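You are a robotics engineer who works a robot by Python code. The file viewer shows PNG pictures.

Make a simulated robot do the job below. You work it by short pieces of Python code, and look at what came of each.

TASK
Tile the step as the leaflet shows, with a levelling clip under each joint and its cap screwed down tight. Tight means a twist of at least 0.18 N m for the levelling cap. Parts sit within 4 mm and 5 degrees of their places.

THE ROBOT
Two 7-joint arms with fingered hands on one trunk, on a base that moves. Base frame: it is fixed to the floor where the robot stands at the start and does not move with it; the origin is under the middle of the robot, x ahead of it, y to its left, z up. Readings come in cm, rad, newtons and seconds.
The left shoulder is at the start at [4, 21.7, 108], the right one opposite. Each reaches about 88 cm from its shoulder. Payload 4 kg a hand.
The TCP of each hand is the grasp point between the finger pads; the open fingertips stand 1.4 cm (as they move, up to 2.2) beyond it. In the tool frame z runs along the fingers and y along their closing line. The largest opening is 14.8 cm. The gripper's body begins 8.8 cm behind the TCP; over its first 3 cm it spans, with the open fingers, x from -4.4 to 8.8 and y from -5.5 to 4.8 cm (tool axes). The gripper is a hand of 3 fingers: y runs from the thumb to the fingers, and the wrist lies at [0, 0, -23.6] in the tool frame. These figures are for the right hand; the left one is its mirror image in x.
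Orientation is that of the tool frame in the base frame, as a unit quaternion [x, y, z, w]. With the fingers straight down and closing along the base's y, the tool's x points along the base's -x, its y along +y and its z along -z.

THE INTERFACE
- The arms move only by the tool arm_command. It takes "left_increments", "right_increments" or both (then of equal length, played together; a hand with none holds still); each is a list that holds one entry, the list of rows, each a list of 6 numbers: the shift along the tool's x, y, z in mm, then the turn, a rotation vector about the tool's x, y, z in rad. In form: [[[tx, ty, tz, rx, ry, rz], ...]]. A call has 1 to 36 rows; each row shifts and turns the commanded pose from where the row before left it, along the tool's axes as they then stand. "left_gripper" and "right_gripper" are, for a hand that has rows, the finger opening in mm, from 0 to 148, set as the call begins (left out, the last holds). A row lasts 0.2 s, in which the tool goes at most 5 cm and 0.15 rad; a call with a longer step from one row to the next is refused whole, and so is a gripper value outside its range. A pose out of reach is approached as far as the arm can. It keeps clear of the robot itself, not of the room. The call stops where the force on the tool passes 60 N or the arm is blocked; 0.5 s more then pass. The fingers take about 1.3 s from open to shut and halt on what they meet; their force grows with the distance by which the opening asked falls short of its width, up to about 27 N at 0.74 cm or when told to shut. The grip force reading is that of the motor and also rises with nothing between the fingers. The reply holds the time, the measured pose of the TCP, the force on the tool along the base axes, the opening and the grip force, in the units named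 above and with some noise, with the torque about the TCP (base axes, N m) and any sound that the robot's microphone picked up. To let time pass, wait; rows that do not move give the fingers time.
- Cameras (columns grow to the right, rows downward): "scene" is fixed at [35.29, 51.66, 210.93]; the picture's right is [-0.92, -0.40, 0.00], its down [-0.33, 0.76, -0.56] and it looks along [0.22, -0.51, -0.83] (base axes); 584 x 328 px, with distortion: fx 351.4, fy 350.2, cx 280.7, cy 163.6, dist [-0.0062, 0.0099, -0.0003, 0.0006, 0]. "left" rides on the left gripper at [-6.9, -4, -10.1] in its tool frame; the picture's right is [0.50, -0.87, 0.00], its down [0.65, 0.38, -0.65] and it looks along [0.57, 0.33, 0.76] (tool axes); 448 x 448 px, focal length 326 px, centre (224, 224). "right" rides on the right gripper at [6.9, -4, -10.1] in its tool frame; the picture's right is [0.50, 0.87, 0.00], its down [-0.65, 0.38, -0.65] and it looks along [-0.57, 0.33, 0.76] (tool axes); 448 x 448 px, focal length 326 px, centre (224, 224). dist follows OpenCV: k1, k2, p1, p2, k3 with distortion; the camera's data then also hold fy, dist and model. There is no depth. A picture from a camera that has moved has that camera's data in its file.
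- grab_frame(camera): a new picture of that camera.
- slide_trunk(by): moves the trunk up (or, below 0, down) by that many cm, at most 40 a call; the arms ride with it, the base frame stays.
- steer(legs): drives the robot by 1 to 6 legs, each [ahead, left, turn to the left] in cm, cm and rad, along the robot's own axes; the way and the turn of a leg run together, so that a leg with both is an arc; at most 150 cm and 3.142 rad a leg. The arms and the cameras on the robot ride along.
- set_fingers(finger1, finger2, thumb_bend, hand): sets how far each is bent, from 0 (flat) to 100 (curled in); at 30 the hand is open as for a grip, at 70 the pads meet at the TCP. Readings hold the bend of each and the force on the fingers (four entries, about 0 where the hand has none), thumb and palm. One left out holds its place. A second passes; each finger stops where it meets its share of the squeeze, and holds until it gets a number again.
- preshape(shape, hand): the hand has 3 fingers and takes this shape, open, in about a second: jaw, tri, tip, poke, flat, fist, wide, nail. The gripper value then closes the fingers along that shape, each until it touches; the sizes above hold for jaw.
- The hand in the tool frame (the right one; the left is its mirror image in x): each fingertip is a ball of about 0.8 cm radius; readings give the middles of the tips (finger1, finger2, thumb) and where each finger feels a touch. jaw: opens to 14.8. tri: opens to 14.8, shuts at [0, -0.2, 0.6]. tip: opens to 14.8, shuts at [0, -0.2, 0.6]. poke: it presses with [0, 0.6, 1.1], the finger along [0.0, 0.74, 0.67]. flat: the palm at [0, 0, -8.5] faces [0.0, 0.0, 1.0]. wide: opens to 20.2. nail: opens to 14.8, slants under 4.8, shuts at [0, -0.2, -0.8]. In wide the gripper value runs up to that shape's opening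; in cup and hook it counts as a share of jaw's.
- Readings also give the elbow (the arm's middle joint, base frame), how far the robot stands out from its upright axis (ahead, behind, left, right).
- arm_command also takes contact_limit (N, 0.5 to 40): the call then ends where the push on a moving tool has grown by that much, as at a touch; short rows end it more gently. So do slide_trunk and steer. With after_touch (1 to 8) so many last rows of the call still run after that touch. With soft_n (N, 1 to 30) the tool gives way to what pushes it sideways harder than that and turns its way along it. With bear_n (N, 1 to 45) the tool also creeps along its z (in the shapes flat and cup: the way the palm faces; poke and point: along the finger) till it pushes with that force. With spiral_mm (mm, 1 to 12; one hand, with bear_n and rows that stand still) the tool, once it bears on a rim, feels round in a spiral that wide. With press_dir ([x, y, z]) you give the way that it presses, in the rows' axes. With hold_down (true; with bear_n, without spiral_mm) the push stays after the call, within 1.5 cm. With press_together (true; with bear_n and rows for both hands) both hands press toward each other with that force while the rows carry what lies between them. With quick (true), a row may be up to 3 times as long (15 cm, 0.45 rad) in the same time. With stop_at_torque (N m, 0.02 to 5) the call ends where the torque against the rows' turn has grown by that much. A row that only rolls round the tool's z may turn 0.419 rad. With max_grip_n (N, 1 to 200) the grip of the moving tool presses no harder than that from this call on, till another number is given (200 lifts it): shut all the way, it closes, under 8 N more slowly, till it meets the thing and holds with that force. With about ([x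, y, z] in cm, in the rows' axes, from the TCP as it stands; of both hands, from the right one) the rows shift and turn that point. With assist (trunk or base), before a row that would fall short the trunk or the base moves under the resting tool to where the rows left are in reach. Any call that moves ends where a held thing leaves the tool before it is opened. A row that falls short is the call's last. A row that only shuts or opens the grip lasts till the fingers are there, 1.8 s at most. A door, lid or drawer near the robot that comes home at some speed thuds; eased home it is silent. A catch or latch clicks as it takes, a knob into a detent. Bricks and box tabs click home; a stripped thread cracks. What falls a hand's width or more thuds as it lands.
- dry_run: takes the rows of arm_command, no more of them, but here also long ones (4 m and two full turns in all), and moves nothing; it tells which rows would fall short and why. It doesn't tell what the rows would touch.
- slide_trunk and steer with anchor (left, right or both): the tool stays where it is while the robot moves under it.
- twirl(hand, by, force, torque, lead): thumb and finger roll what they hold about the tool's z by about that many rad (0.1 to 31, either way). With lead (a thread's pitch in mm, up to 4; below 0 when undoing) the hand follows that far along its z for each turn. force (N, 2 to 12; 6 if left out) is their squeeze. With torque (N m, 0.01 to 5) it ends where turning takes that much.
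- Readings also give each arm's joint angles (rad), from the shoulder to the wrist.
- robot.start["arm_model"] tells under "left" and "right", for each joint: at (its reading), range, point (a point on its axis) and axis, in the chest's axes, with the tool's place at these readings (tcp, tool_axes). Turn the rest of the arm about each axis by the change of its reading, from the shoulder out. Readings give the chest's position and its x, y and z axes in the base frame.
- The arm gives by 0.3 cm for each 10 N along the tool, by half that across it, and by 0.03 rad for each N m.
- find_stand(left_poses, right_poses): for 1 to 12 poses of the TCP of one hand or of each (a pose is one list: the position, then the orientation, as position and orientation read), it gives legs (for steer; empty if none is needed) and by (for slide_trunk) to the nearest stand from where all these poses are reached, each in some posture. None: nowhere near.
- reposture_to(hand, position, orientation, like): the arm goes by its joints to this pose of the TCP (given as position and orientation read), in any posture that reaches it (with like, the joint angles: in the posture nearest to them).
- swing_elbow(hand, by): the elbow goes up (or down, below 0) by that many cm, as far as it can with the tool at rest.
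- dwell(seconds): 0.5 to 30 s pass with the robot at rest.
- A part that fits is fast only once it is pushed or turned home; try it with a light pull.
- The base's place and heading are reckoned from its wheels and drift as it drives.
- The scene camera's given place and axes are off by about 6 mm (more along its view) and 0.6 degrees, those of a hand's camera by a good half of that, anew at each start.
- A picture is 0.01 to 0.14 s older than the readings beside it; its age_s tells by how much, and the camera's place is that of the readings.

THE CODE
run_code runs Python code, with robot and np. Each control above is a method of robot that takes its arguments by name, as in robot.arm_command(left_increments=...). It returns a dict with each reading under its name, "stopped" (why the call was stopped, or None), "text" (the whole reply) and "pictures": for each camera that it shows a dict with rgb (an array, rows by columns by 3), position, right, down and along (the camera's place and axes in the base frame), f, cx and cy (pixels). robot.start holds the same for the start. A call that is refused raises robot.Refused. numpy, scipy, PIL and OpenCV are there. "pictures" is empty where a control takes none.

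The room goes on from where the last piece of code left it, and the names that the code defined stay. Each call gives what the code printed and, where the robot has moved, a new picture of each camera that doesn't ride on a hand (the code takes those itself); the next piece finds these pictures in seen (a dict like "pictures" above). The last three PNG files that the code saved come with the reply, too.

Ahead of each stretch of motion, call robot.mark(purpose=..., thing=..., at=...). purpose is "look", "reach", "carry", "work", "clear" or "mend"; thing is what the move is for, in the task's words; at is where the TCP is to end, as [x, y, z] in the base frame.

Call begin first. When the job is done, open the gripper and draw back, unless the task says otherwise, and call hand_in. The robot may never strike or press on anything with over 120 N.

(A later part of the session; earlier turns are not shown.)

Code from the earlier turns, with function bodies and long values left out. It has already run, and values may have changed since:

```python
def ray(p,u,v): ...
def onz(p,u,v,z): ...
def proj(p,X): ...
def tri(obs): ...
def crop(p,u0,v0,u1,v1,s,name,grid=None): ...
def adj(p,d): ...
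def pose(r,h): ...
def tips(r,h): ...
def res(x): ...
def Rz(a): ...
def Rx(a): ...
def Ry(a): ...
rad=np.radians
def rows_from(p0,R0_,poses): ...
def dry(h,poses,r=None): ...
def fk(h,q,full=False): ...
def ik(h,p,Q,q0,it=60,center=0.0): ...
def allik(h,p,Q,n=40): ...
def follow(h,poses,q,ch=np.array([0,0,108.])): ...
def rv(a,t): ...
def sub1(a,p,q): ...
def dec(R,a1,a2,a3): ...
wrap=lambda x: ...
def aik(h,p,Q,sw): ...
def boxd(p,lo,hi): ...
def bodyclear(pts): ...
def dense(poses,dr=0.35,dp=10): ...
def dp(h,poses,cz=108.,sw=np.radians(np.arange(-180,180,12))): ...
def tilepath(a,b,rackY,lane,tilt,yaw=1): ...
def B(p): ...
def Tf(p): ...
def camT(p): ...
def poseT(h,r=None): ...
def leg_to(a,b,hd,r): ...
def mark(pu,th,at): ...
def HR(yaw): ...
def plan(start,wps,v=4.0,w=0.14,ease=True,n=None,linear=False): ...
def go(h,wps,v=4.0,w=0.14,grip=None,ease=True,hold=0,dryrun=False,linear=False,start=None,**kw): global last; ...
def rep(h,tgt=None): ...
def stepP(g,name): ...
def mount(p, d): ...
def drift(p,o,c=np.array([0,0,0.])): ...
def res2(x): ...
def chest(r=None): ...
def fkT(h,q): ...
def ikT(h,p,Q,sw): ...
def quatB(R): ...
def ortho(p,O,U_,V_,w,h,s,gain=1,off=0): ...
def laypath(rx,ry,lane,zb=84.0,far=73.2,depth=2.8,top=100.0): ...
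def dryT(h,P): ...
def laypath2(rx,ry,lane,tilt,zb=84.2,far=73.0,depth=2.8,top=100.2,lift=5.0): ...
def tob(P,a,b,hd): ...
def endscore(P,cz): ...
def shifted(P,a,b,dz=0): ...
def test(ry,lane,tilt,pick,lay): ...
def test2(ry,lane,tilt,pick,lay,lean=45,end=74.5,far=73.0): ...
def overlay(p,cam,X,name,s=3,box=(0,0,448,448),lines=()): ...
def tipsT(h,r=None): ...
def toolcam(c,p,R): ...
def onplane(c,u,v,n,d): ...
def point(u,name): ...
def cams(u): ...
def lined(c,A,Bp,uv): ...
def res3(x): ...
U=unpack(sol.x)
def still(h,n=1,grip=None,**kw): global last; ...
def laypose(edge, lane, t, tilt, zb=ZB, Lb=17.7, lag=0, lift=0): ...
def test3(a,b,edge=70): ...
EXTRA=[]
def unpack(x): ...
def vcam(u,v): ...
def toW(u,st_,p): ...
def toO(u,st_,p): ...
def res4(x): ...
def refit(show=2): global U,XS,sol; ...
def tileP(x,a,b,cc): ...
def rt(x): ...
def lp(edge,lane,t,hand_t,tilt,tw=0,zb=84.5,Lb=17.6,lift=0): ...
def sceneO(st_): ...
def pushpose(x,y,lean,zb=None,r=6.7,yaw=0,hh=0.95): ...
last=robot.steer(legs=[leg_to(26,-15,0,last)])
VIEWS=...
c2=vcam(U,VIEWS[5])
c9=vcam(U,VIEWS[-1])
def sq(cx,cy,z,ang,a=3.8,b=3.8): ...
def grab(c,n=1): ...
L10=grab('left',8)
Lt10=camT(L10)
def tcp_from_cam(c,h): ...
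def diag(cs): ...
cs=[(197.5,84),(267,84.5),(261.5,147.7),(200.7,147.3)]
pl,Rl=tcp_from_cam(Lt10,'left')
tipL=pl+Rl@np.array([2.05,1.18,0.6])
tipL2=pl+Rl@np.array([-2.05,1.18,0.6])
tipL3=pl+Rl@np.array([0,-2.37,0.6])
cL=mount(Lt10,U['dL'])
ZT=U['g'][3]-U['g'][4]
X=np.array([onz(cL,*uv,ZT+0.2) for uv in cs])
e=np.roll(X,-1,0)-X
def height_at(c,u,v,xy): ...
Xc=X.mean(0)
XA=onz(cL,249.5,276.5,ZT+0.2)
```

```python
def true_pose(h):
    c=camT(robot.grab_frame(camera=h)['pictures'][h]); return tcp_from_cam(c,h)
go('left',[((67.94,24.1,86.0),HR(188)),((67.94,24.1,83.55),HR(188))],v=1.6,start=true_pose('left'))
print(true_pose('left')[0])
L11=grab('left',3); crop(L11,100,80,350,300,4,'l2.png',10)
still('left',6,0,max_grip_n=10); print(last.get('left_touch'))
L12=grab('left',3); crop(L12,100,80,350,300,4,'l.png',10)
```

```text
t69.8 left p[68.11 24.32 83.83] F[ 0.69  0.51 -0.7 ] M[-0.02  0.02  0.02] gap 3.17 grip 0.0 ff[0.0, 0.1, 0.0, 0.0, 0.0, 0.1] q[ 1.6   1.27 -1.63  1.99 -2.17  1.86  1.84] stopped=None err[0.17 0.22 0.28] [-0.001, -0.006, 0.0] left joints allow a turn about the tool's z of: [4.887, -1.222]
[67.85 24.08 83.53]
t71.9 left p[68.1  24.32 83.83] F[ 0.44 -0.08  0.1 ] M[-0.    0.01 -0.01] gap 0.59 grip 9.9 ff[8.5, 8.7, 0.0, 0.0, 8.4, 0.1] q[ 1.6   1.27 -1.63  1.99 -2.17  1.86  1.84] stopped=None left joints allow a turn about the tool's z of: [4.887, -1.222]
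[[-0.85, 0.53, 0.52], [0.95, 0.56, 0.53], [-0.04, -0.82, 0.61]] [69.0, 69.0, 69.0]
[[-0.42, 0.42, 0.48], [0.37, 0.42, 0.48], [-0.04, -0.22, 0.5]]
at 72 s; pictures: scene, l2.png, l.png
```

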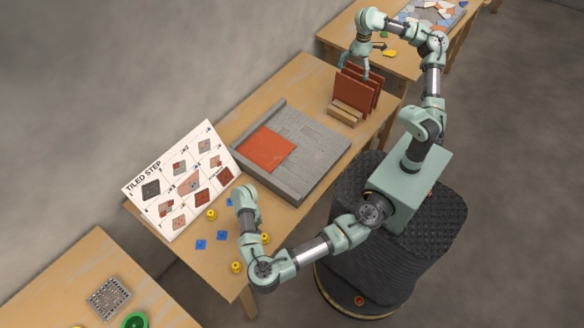

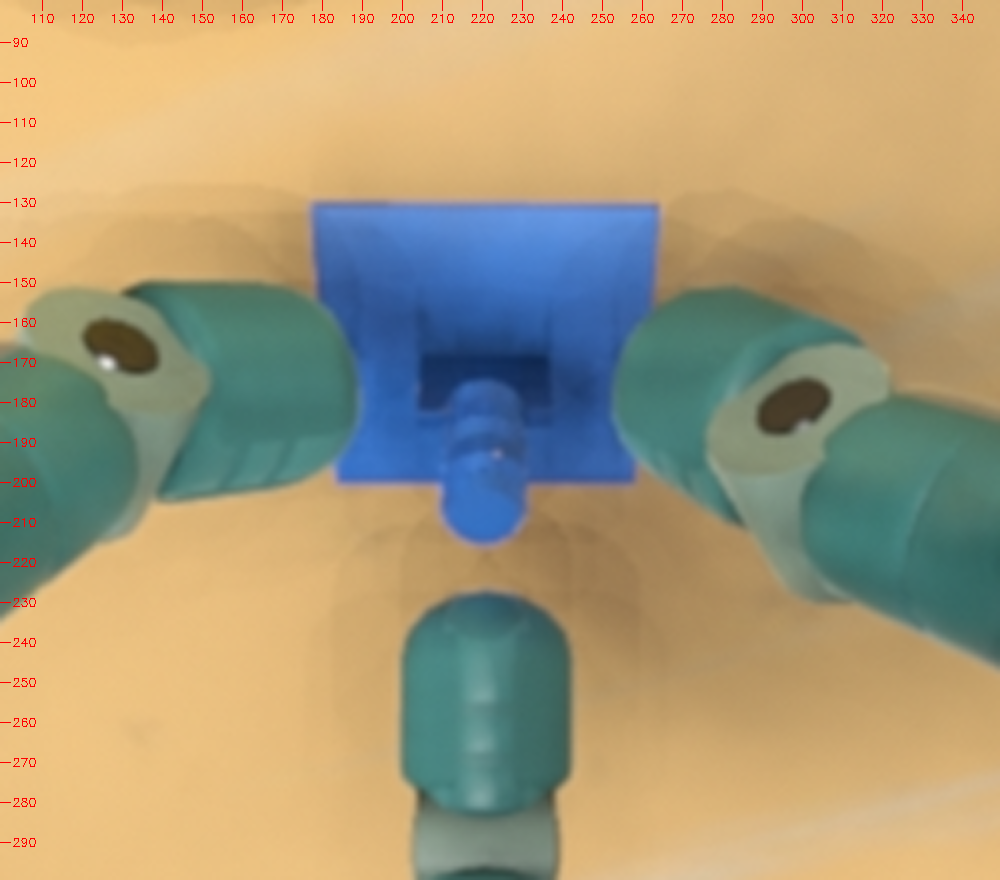

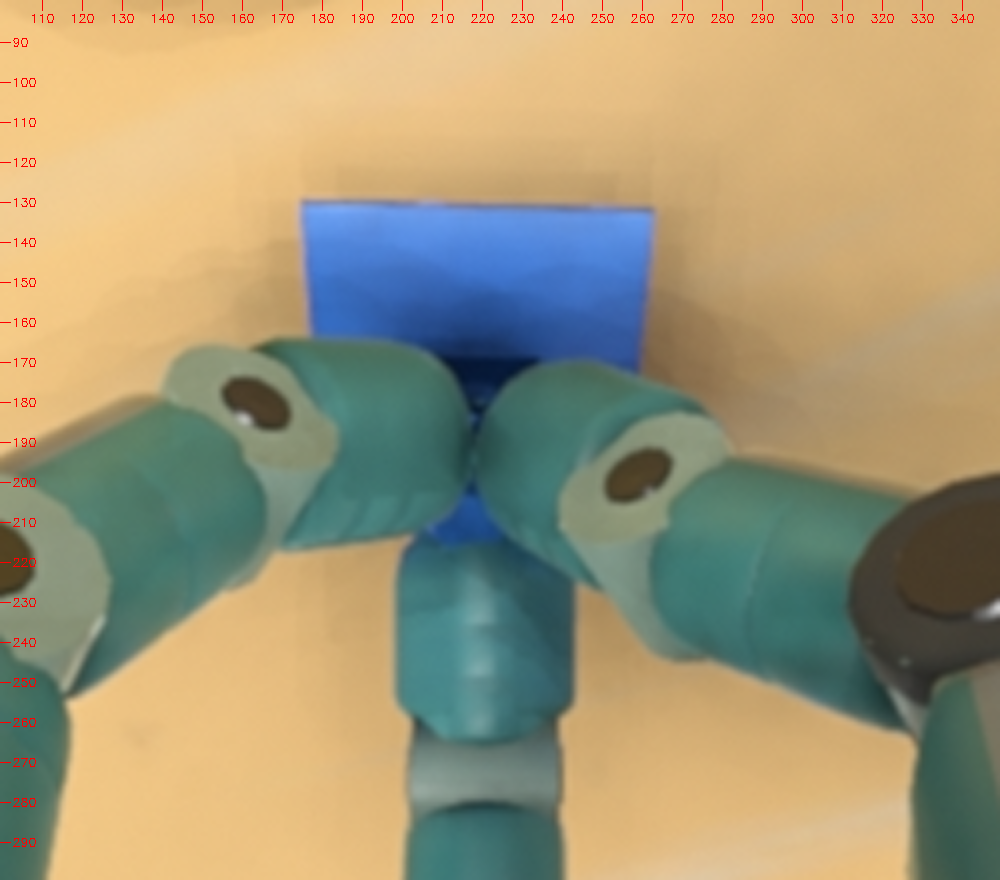

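```python
def PO(name,st_): return toO(U,st_,point(U,name))
def pocketO(k,st_): return np.mean([PO(k+' '+c,st_) for c in ('nl','nr','fl','fr')],0)
def stepyaw(st_): return np.degrees(U['g'][2]-U['ods'][st_][2])
cL=mount(camT(L12),U['dL']); a,b=onz(cL,175,129.5,ZT+0.2),onz(cL,263,131.5,ZT+0.2); e=b-a; ang=np.degrees(np.arctan2(e[1],e[0])); print(np.linalg.norm(e),ang,(a+b)/2+1.94*np.array([np.sin(rad(ang)),-np.cos(rad(ang)),0]))
PL=pocketO('L',3); print(PL,stepyaw(3))
psi=188+(90+stepyaw(3)-ang); print(psi)
mark('carry','levelling clip',PL+[0,0,2.8])
s=true_pose('left')
go('left',[(s[0]+[0,-0.3,3.5],HR(188)),((70,14,93),HR(195)),((73,0,92.6),HR(205)),(PL+[-2.7,0,4.5],HR(psi))],v=3.2,start=s)
print(true_pose('left')[0])
L13=grab('left',6); Lt13=camT(L13); cL=mount(Lt13,U['dL'])
def pocketline(k,st_): return np.array([PO(k+' '+c,st_) for c in ('nl','nr','fr','fl','nl')])
overlay(L13,cL,[],'l.png',s=4,box=(60,30,380,330),lines=[pocketline('L',3)])
```

```text
3.8460662095887623 66.9657484615955 [67.73 23.98 80.67]
[76.75 -7.39 84.26] -0.17641269076683172
210.85783884763765
t73.8 left p[69.89 14.68 92.99] F[-0.52  0.37 -0.9 ] M[-0.01 -0.02  0.02] gap 0.0 grip 6.1 ff[0.0, 0.0, 0.0, 0.0, 0.1, 0.0] q[ 1.77  1.02 -1.54  2.   -2.13  2.12  2.1 ] stopped=stopped in row 8 (left hand): the held thing left the tool; the commanded pose is now the measured one err[-4.15 22.06  4.23] [0.007, -0.001, -0.275] left joints allow a turn about the tool's z of: [5.236, -1.396] heard: thud stopped in row 8 (left hand): the held thing left the tool; the commanded pose is now the measured one
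[69.9  14.51 92.87]
at 74 s; pictures: scene, l.png
```

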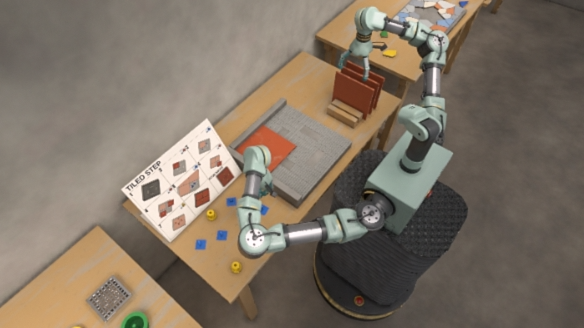

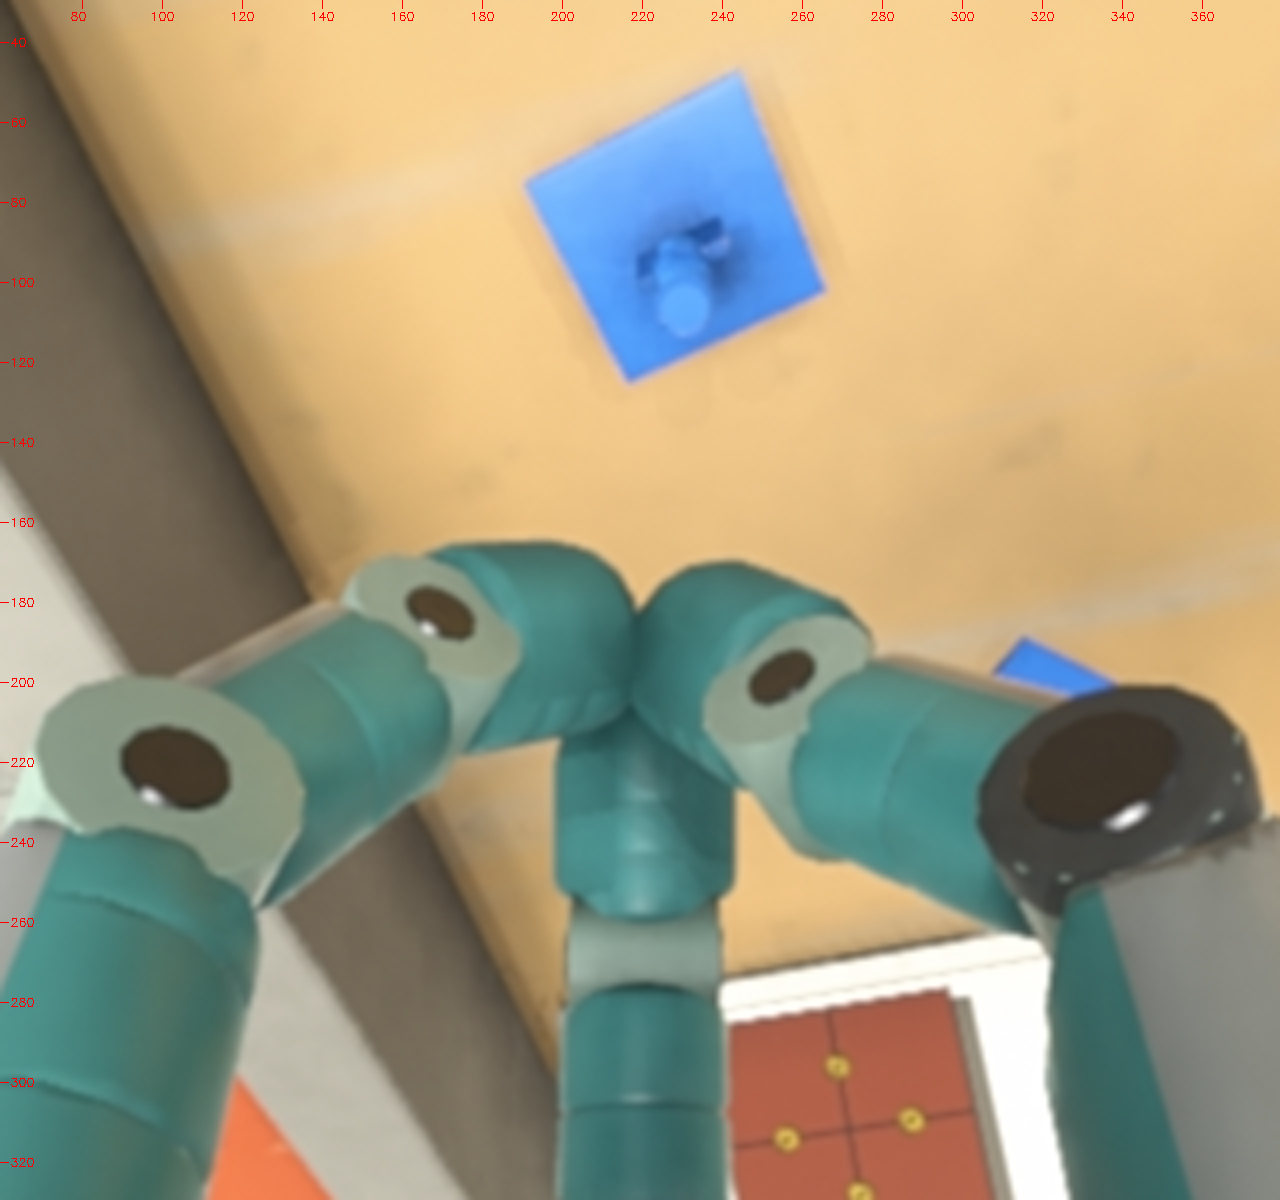

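```python
def clip_from(c,cs,z):
    X=np.array([onz(c,*uv,z) for uv in cs]); e=np.roll(X,-1,0)-X; an=np.degrees(np.arctan2(e[:,1],e[:,0]))
    a=an[0]+np.mean([(x-an[0]+45)%90-45 for x in an]); return X.mean(0),a,np.linalg.norm(e,axis=1)
Xc,ang,sz=clip_from(cL,[(190.5,75.3),(244.5,46.3),(266,102),(216.7,125.3)],ZT+0.2); print(Xc,ang,sz)
c11=mount(camT(L11),U['dL']); X11,a11,s11=clip_from(c11,[(177,130),(264.3,130.5),(258,200.3),(183.3,200.2)],ZT+0.2); print(X11,a11,s11,height_at(c11,220.5,205,X11[:2]))
c10=mount(Lt10,U['dL'])
for a,b in zip([(197.5,84),(267,84.5),(261.5,147.7),(200.7,147.3),(232.5,141.5)],[(177,130),(264.3,130.5),(258,200.3),(183.3,200.2),(220.5,205)]): print(tri([(c10,*a),(c11,*b)]))
```

```text
[69.32 15.28 80.67] 101.4863125318303 [3.91 3.87 3.86 3.86]
[67.72 24.09 80.67] 68.07805645781087 [3.81 3.8  3.83 3.81] [67.73 24.1  83.54]
(array([65.56, 22.85, 79.94]), [0.052525328530386, 0.0525253285303813])
(array([67.22, 26.58, 79.59]), [0.05646502872249054, 0.0564650287224841])
(array([71.  , 25.05, 79.63]), [0.05088424725474185, 0.05088424725473038])
(array([69.31, 21.34, 79.91]), [0.06690364185115431, 0.0669036418511707])
(array([68.49, 23.84, 82.51]), [0.056867751084028764, 0.056867751084028105])
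at 74 s; pictures: none, as the robot has not moved
```

```python
mark('mend','levelling clip',[69.35,15.28,82.85])
go('left',[((69.4,15.25,87.0),HR(215)),((69.4,15.25,82.85),HR(215))],v=1.5,w=0.1,grip=32,start=true_pose('left'),hold=1)
print(true_pose('left')[0])
L11=grab('left',3); crop(L11,100,80,350,300,4,'l2.png',10)
```

```text
t75.9 left p[69.61 15.23 83.07] F[ 0.18 -0.26 -0.3 ] M[ 0.04 -0.03 -0.02] gap 3.25 grip 0.1 ff[0.1, 0.1, 0.0, 0.0, 0.0, 0.0] q[ 1.49  1.06 -1.5   2.04 -2.24  1.94  2.53] stopped=None err[ 0.21 -0.02  0.22] [0.001, 0.003, -0.008] left joints allow a turn about the tool's z of: [5.76, -0.873]
[69.55 15.09 83.11]
at 76 s; pictures: scene, l2.png
```

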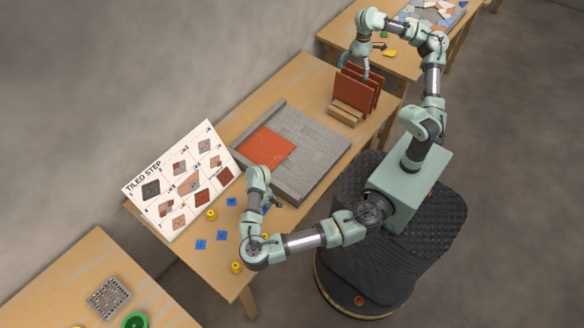

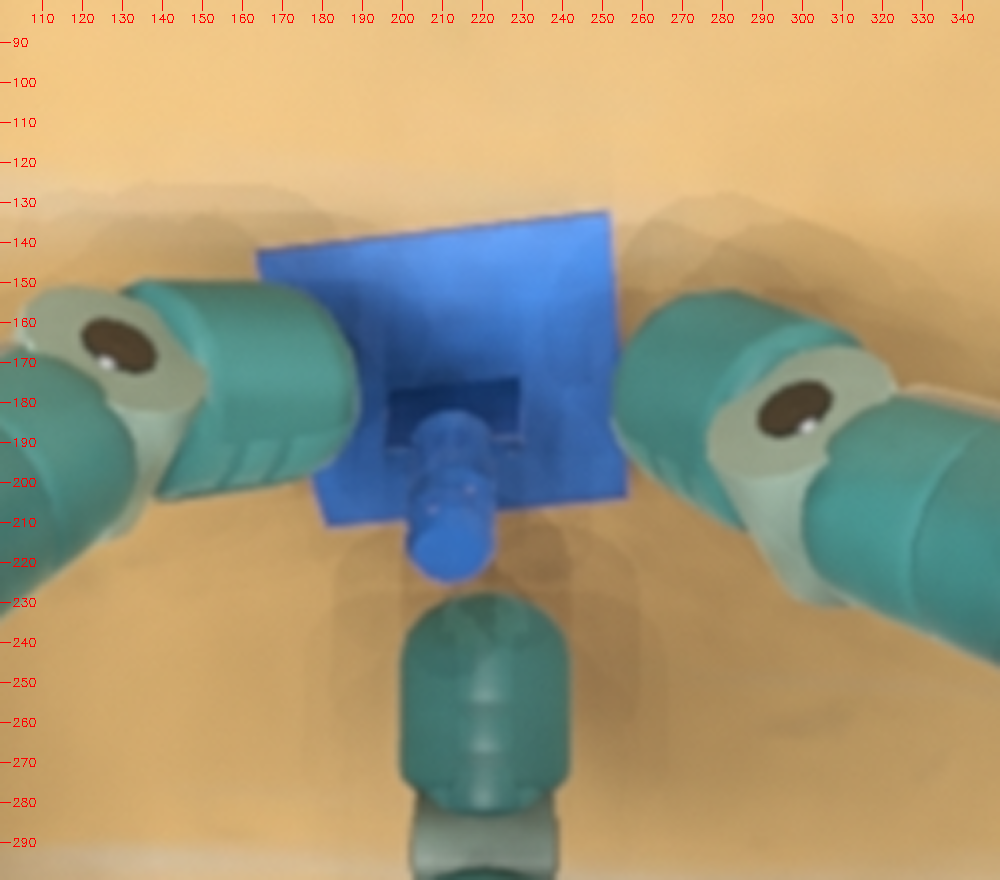

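```python
s=true_pose('left'); rt_=camT(L11)['right']
go('left',[(s[0]-0.33*rt_+[0,0,-0.3],s[1])],v=0.5,ease=False,start=s)
still('left',8,0,max_grip_n=5); print(last.get('left_touch'),true_pose('left')[0])
L12=grab('left',3); crop(L12,100,80,350,300,4,'l.png',10)
```

```text
t76.4 left p[69.62 15.   82.78] F[ 0.45 -0.5   0.2 ] M[-0.03  0.04 -0.03] gap 3.25 grip 0.1 ff[0.0, 0.1, 0.0, 0.0, 0.1, 0.0] q[ 1.48  1.05 -1.5   2.04 -2.24  1.93  2.54] stopped=None err[ 0.04  0.24 -0.03] [-0.0, -0.001, -0.0] left joints allow a turn about the tool's z of: [5.76, -0.873]
t79.4 left p[69.56 15.   82.73] F[-0.08  0.29  0.  ] M[-0.02 -0.01 -0.01] gap 0.58 grip 4.7 ff[4.4, 4.7, 0.0, 0.1, 4.8, 0.1] q[ 1.48  1.05 -1.5   2.04 -2.24  1.93  2.54] stopped=None left joints allow a turn about the tool's z of: [5.76, -0.873]
[[-0.95, 0.55, 0.68], [0.97, 0.44, 0.65], [-0.01, -1.13, 0.6]] [69.0, 69.0, 68.0]
[[-0.37, 0.28, 0.62], [0.32, 0.21, 0.62], [0.03, -0.47, 0.56]] [69.55 14.85 82.67]
at 79 s; pictures: scene, l.png
```

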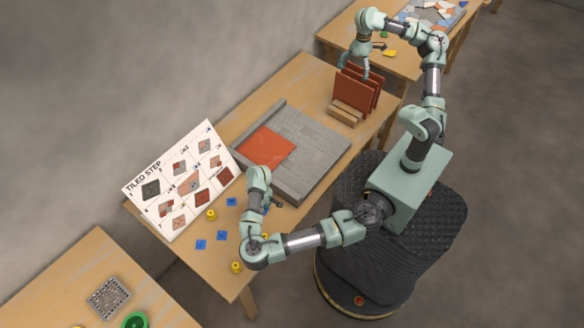

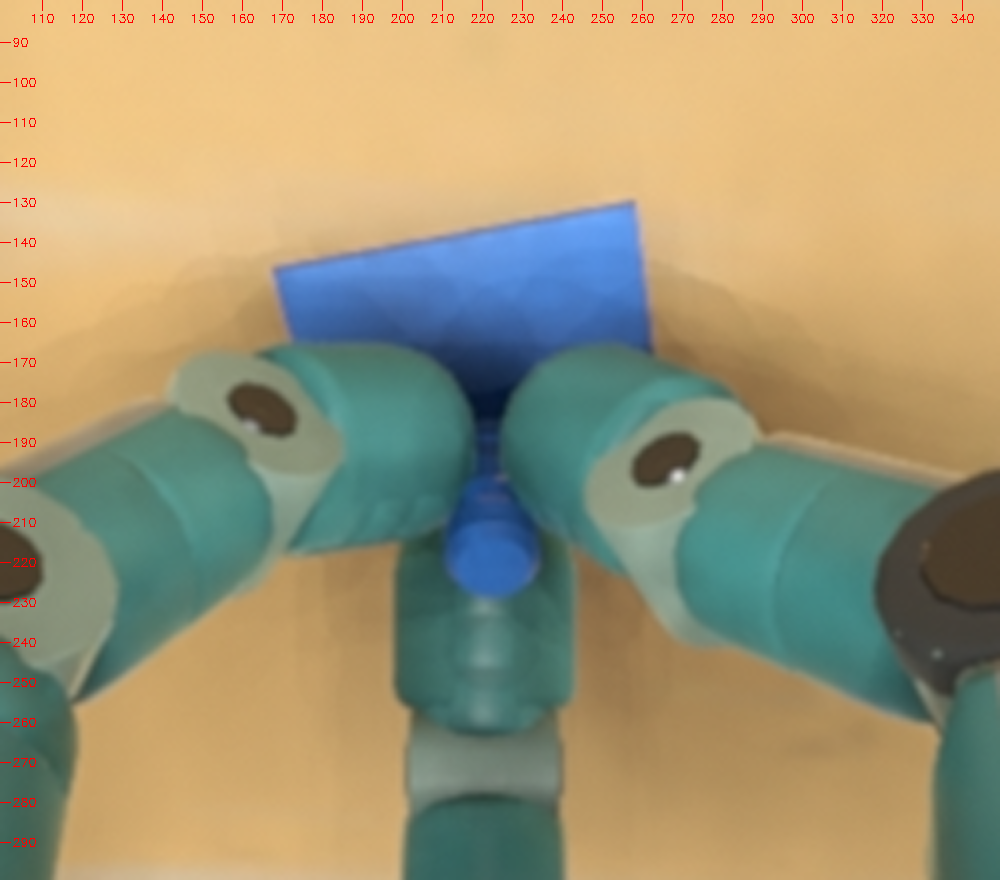

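```python
ZT=80.35
def edge_pose(c,a,b,z,half=1.92):
    a,b=onz(c,*a,z),onz(c,*b,z); e=b-a; an=np.degrees(np.arctan2(e[1],e[0])); return np.linalg.norm(e),an,(a+b)/2+half*np.array([np.sin(rad(an)),-np.cos(rad(an)),0])
cL=mount(camT(L12),U['dL']); print(edge_pose(cL,(167.7,146.7),(258.3,129.7),ZT+0.2))
mark('carry','levelling clip',PL+[0,0,2.5])
s=true_pose('left')
go('left',[(s[0]+[0,0,2.5],HR(215)),(s[0]+[0.6,-1.5,8.8],HR(212))],v=2.2,start=s)
print(last['left_fingertips'],last.get('left_touch'))
L13=grab('left',3); crop(L13,100,80,350,300,4,'l.png',10)
```

```text
(np.float64(3.899613557409777), np.float64(106.15747967571996), array([69.41, 14.84, 80.55]))
t81.1 left p[70.05 13.58 91.56] F[-0.15  0.89 -0.1 ] M[-0.   -0.02  0.  ] gap 0.58 grip 4.9 ff[4.4, 4.9, 0.1, 0.1, 4.8, 0.0] q[ 1.68  1.   -1.46  2.02 -2.17  2.13  2.43] stopped=None err[-0.1   0.23  0.09] [-0.0, -0.009, 0.002] left joints allow a turn about the tool's z of: [5.585, -1.047]
[[-0.95, 0.55, 0.68], [0.97, 0.44, 0.65], [-0.01, -1.13, 0.6]] [[-0.37, 0.2, 0.63], [0.4, 0.21, 0.53], [-0.03, -0.52, 0.6]]
at 81 s; pictures: scene, l.png
```

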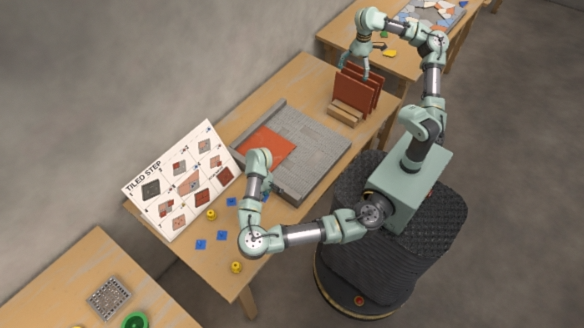

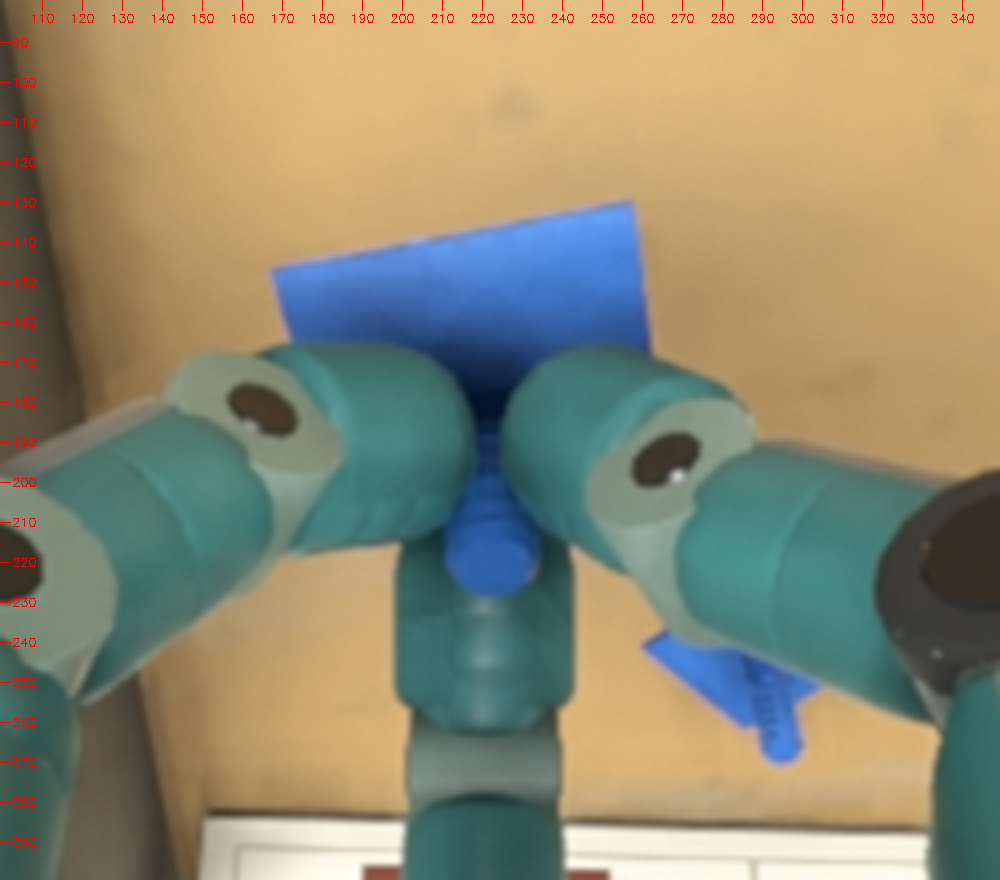

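```python
psi=198.6
go('left',[((72.5,1,91.6),HR(204)),((73.8,-6.5,89.8),HR(psi)),((PL[0]-2.7,PL[1],87.7),HR(psi))],v=3.0,start=true_pose('left'))
print(true_pose('left')[0])
L13=grab('left',6); Lt13=camT(L13); cL=mount(Lt13,U['dL'])
overlay(L13,cL,[],'l.png',s=4,box=(60,30,380,330),lines=[pocketline('L',3)])
```

```text
t83.5 left p[74.31 -7.48 87.62] F[ 0.14 -0.48 -1.1 ] M[0.01 0.   0.05] gap 0.58 grip 4.7 ff[4.4, 4.8, 0.0, 0.0, 4.6, 0.0] q[ 1.6   0.44 -1.49  1.79 -2.2   2.03  2.58] stopped=None err[ 0.27 -0.09 -0.08] [0.002, 0.001, 0.005] left joints allow a turn about the tool's z of: [5.76, -0.873]
[74.29 -7.59 87.6 ]
at 84 s; pictures: scene, l.png
```

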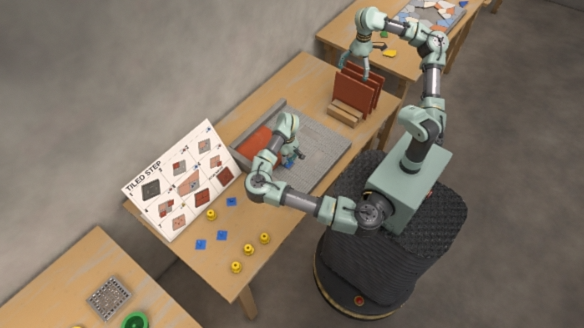

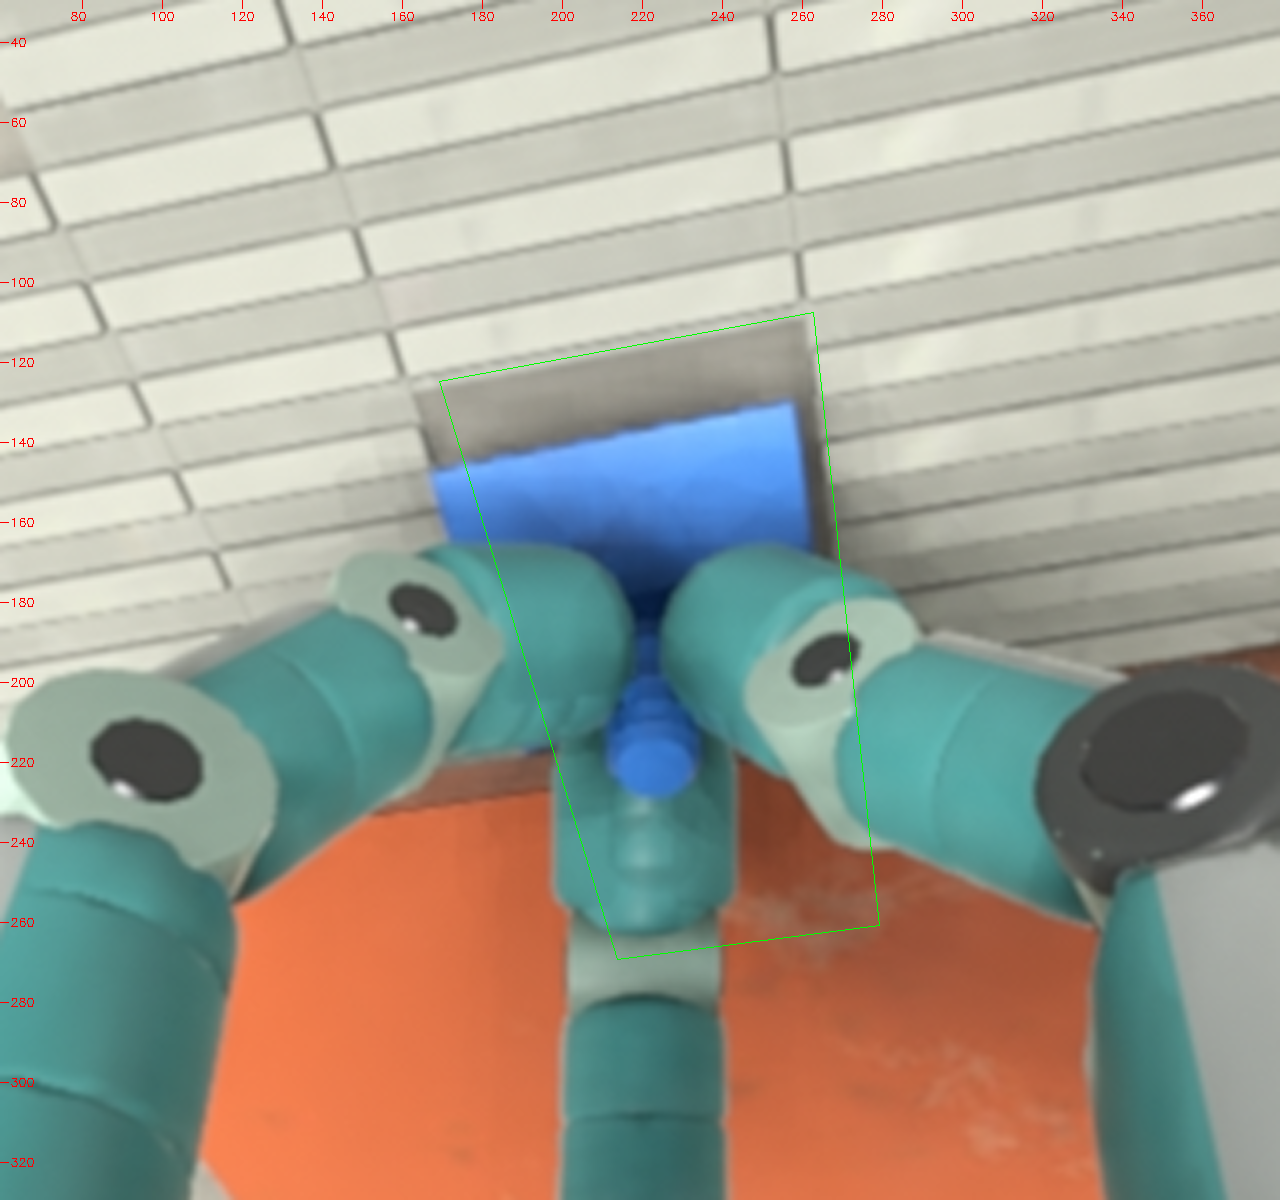

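```python
tp=true_pose('left')[0]
print('foot',edge_pose(cL,(167.3,147),(257.8,129.7),tp[2]-2.15))
for zb in (84.3,84.6):
    print(zb,'right side',onz(cL,133,42,zb),onz(cL,160,123,zb),onz(cL,166,143,zb),'left side',onz(cL,252.5,35,zb),onz(cL,260,103,zb),onz(cL,266,150,zb),'near end',onz(cL,210,118,zb))
    print('   tile top',onz(cL,152,233.5,zb+0.8),onz(cL,197,227,zb+0.8),'bot',onz(cL,172,221,zb),onz(cL,360,193.5,zb))
crop(L13,140,80,300,250,7,'l.png',10)
```

```text
foot (np.float64(3.9060897646298867), np.float64(90.64829529039966), array([74.18, -7.58, 85.45]))
84.3 right side [68.38 -9.85 84.3 ] [71.64 -9.84 84.3 ] [72.62 -9.87 84.3 ] left side [69.   -5.36 84.3 ] [71.59 -5.38 84.3 ] [73.85 -5.35 84.3 ] near end [71.84 -7.61 84.3 ]
   tile top [ 77.23 -11.99  85.1 ] [77.24 -9.48 85.1 ] bot [ 77.21 -10.95  84.3 ] [77.29 -0.77 84.3 ]
84.6 right side [68.33 -9.77 84.6 ] [71.52 -9.76 84.6 ] [72.48 -9.79 84.6 ] left side [68.94 -5.37 84.6 ] [71.48 -5.39 84.6 ] [73.69 -5.37 84.6 ] near end [71.72 -7.58 84.6 ]
   tile top [ 76.98 -11.85  85.4 ] [76.99 -9.4  85.4 ] bot [ 76.98 -10.85  84.6 ] [77.06 -0.89 84.6 ]
at 84 s; pictures: l.png
```

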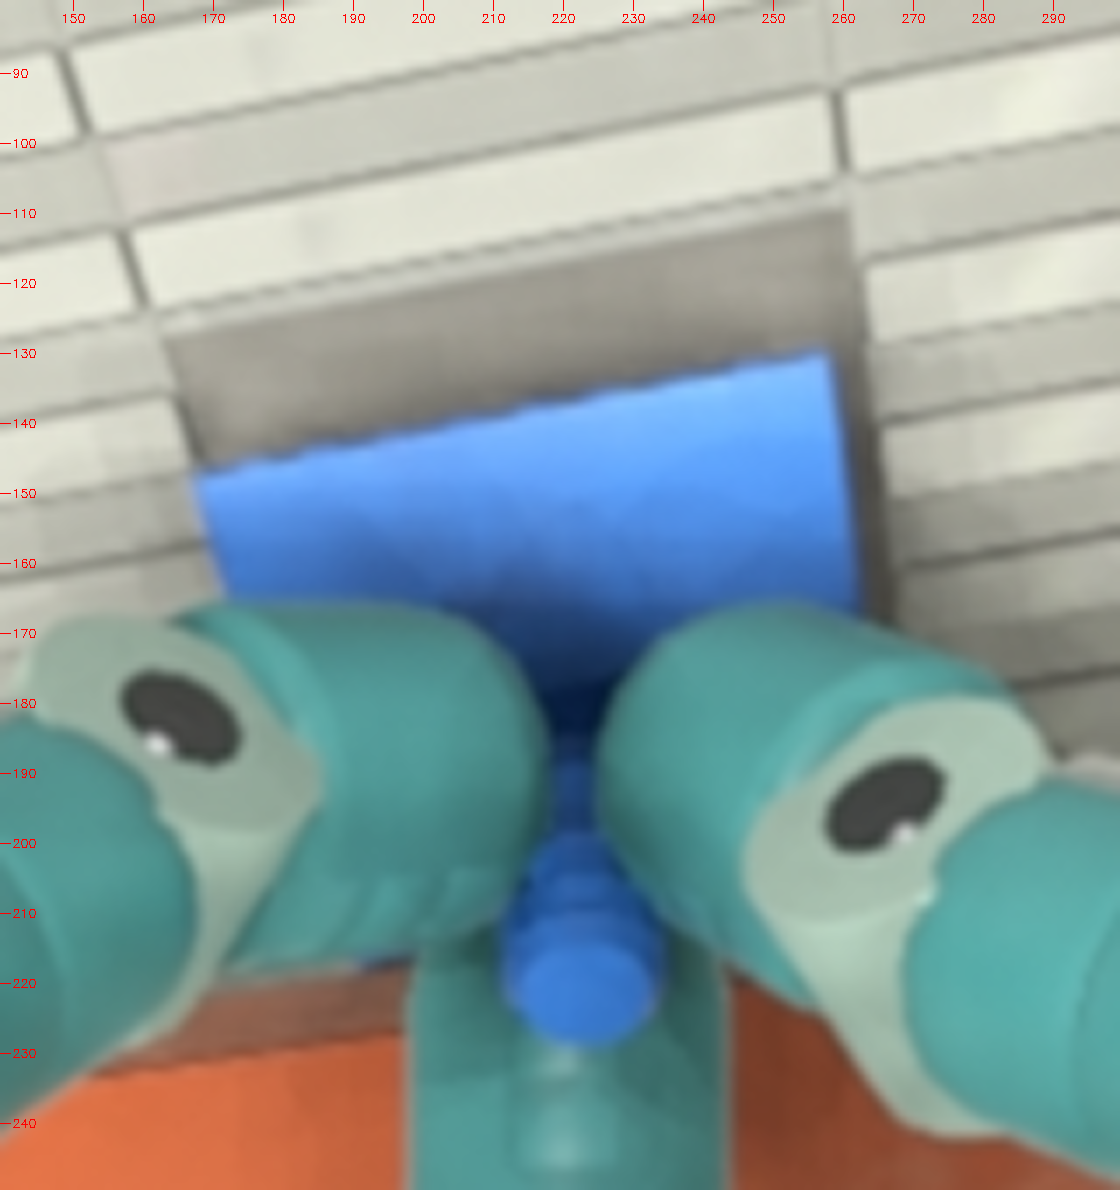

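```python
def rel(h,d,yaw=0,**kw):
    s=true_pose(h); return go(h,[(s[0]+np.array(d,float),Rz(rad(yaw))@s[1])],start=s,**kw)
rel('left',[0.2,0,-1.5],-0.7,v=0.2,ease=False,contact_limit=2.0)
print(true_pose('left')[0])
L14=grab('left',4); crop(L14,140,80,300,250,7,'l.png',10)
```

```text
t85.4 left p[74.38 -7.35 86.85] F[-0.23 -0.27  0.  ] M[ 0.03 -0.    0.  ] gap 0.64 grip 4.8 ff[4.2, 4.4, 0.0, 0.0, 5.1, 0.0] q[ 1.59  0.44 -1.5   1.79 -2.21  2.02  2.57] stopped=stopped in row 7 (left hand): the force on the tool changed by as much as was asked; the commanded pose now lies on the row's line, as far along as the tool got err[-0.11  0.23  0.75] [-0.003, -0.001, 0.004] left joints allow a turn about the tool's z of: [5.76, -0.873] stopped in row 7 (left hand): the force on the tool changed by as much as was asked; the commanded pose now lies on the row's line, as far along as the tool got
[74.41 -7.42 86.89]
at 85 s; pictures: scene, l.png
```

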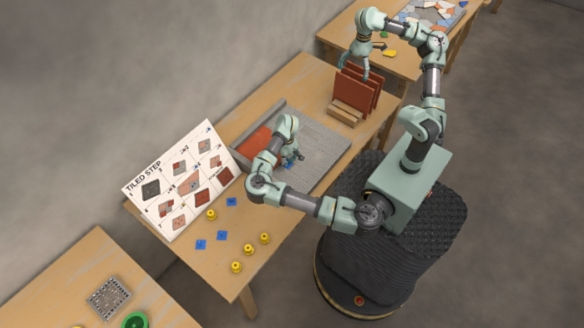

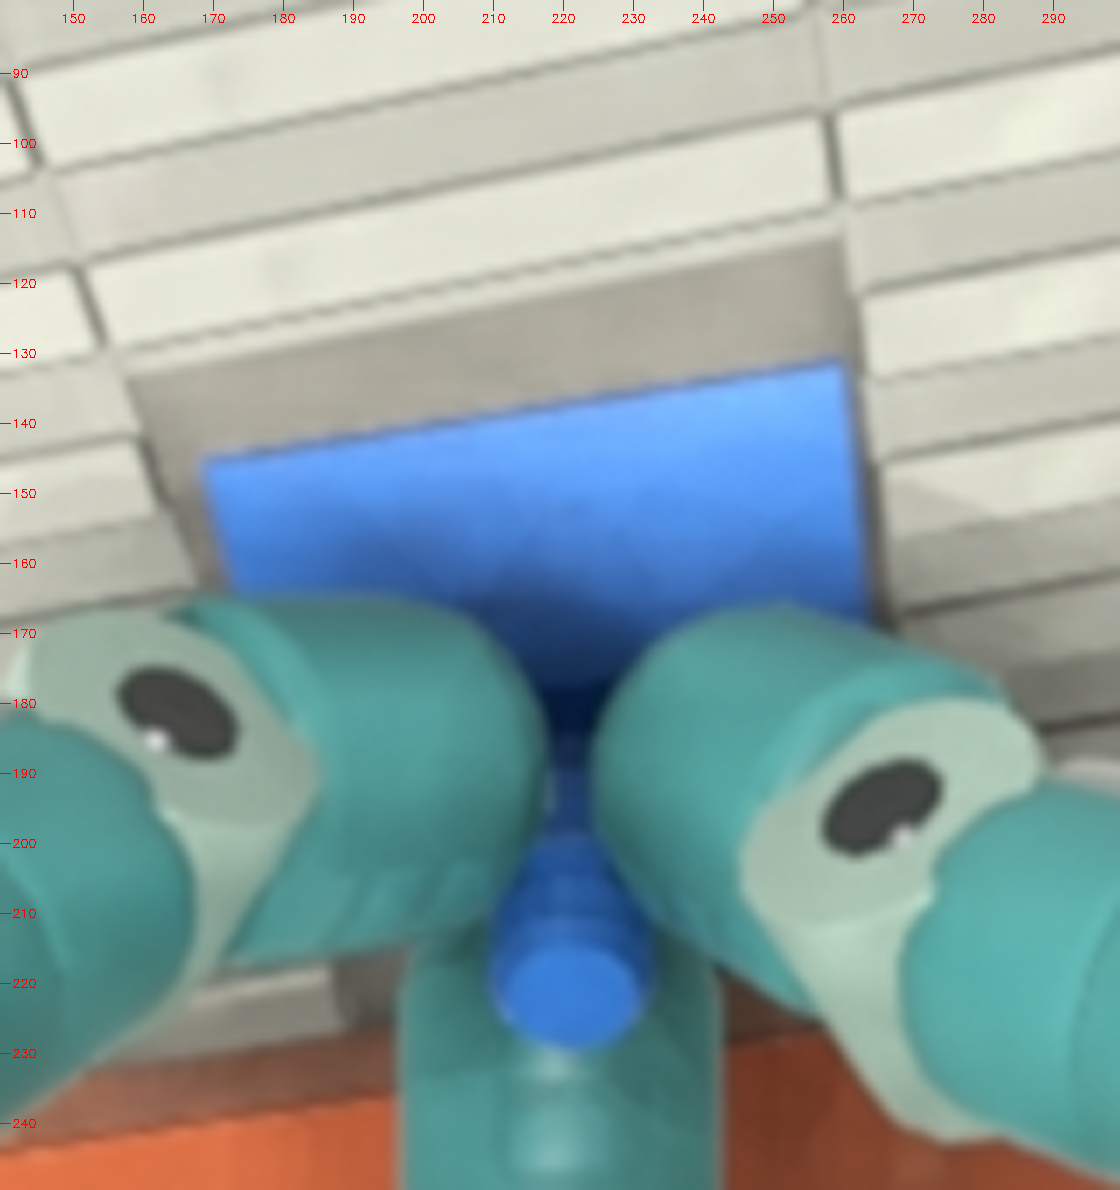

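```python
rel('left',[0,-0.1,0],2.0,v=0.1,w=0.02,ease=False,bear_n=2,hold=3)
print(true_pose('left')[0],last.get('left_mean force'))
L14=grab('left',4); crop(L14,140,80,300,250,7,'l.png',10)
```

```text
t86.6 left p[74.41 -7.41 86.81] F[0.28 0.49 3.8 ] M[ 0.01  0.02 -0.02] gap 0.64 grip 4.7 ff[4.5, 4.7, 0.0, 0.0, 5.7, 0.1] q[ 1.59  0.44 -1.5   1.79 -2.21  2.02  2.6 ] stopped=None err[ 0.    0.11 -0.08] [-0.001, 0.0, -0.005] left joints allow a turn about the tool's z of: [5.76, -0.873]
[74.39 -7.57 86.71] [0.38, 0.79, 2.26]
at 87 s; pictures: scene, l.png
```

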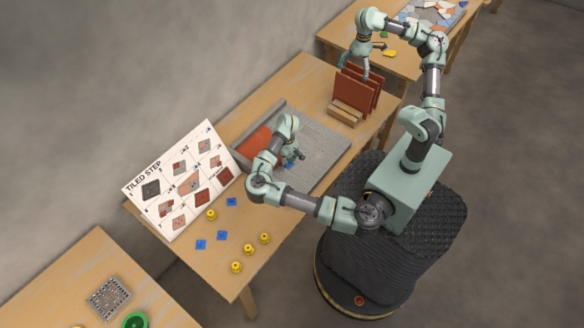

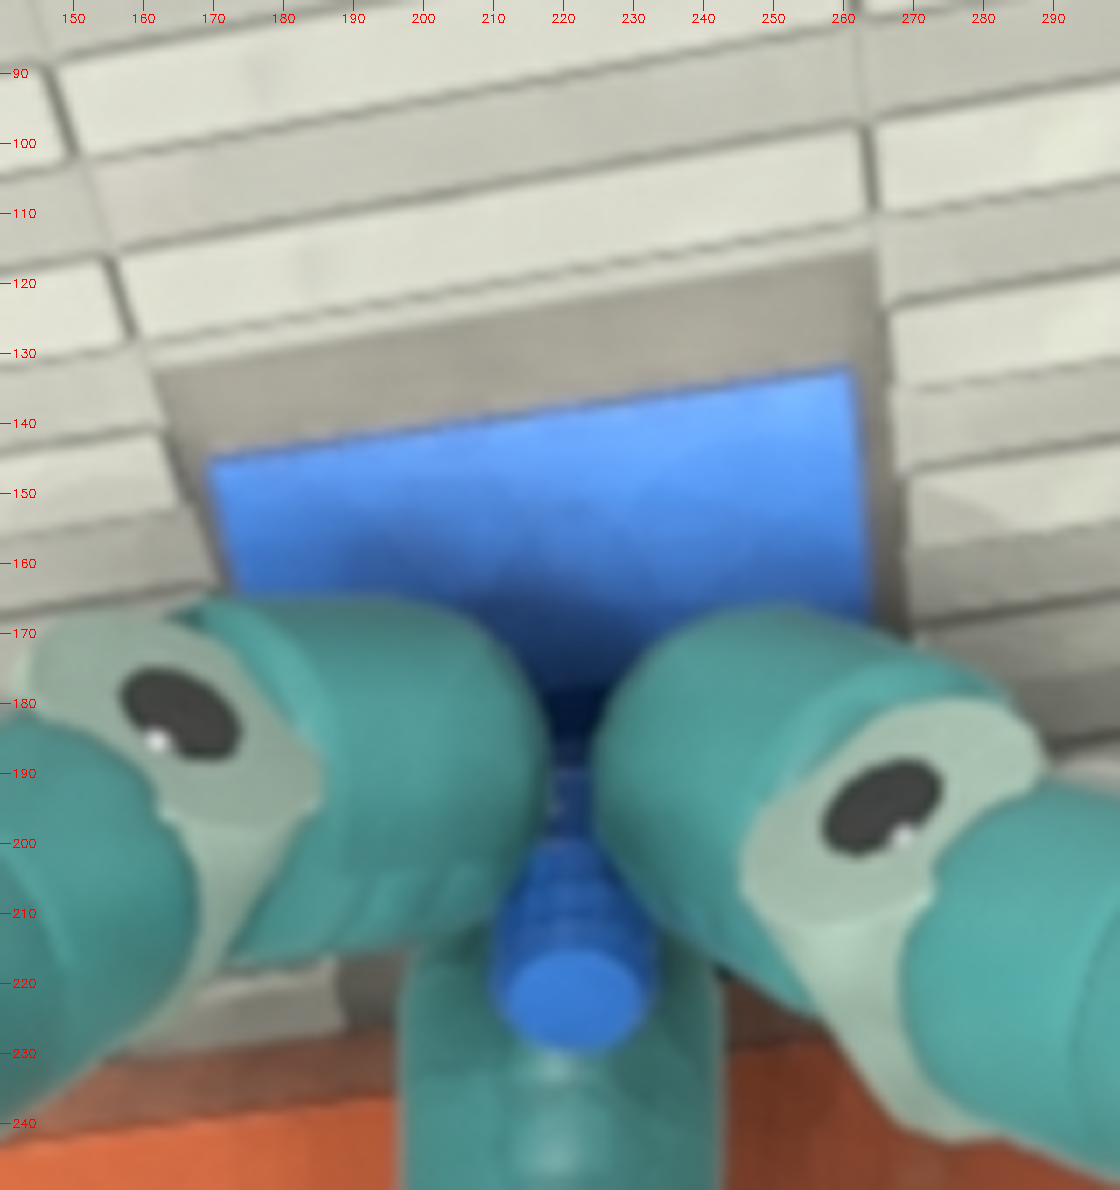

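```python
mark('work','levelling clip',[76.9,-7.57,86.75])
try:
    rel('left',[2.8,0,0],0.5,v=0.25,ease=False,bear_n=1.5,contact_limit=4)
except robot.Refused as e: print('refused',e)
print(true_pose('left')[0],last.get('left_touch'))
L14=grab('left',4); crop(L14,120,80,320,250,6,'l.png',10)
```

```text
t89.7 left p[76.78 -7.5  86.87] F[-2.98 -0.84  0.2 ] M[-0.03 -0.03  0.  ] gap 0.64 grip 4.8 ff[4.7, 4.0, 0.0, 0.0, 5.8, 0.0] q[ 1.59  0.41 -1.51  1.68 -2.21  2.01  2.54] stopped=stopped in row 12 (left hand): the force on the tool changed by as much as was asked; the commanded pose now lies on the row's line, as far along as the tool got err[-0.41  0.08  0.16] [-0.005, -0.001, -0.003] left joints allow a turn about the tool's z of: [5.585, -0.873] stopped in row 12 (left hand): the force on the tool changed by as much as was asked; the commanded pose now lies on the row's line, as far along as the tool got
[76.79 -7.65 86.88] [[-0.37, 0.32, 0.65], [0.26, 0.19, 0.47], [-0.08, -0.63, 0.63]]
at 90 s; pictures: scene, l.png
```

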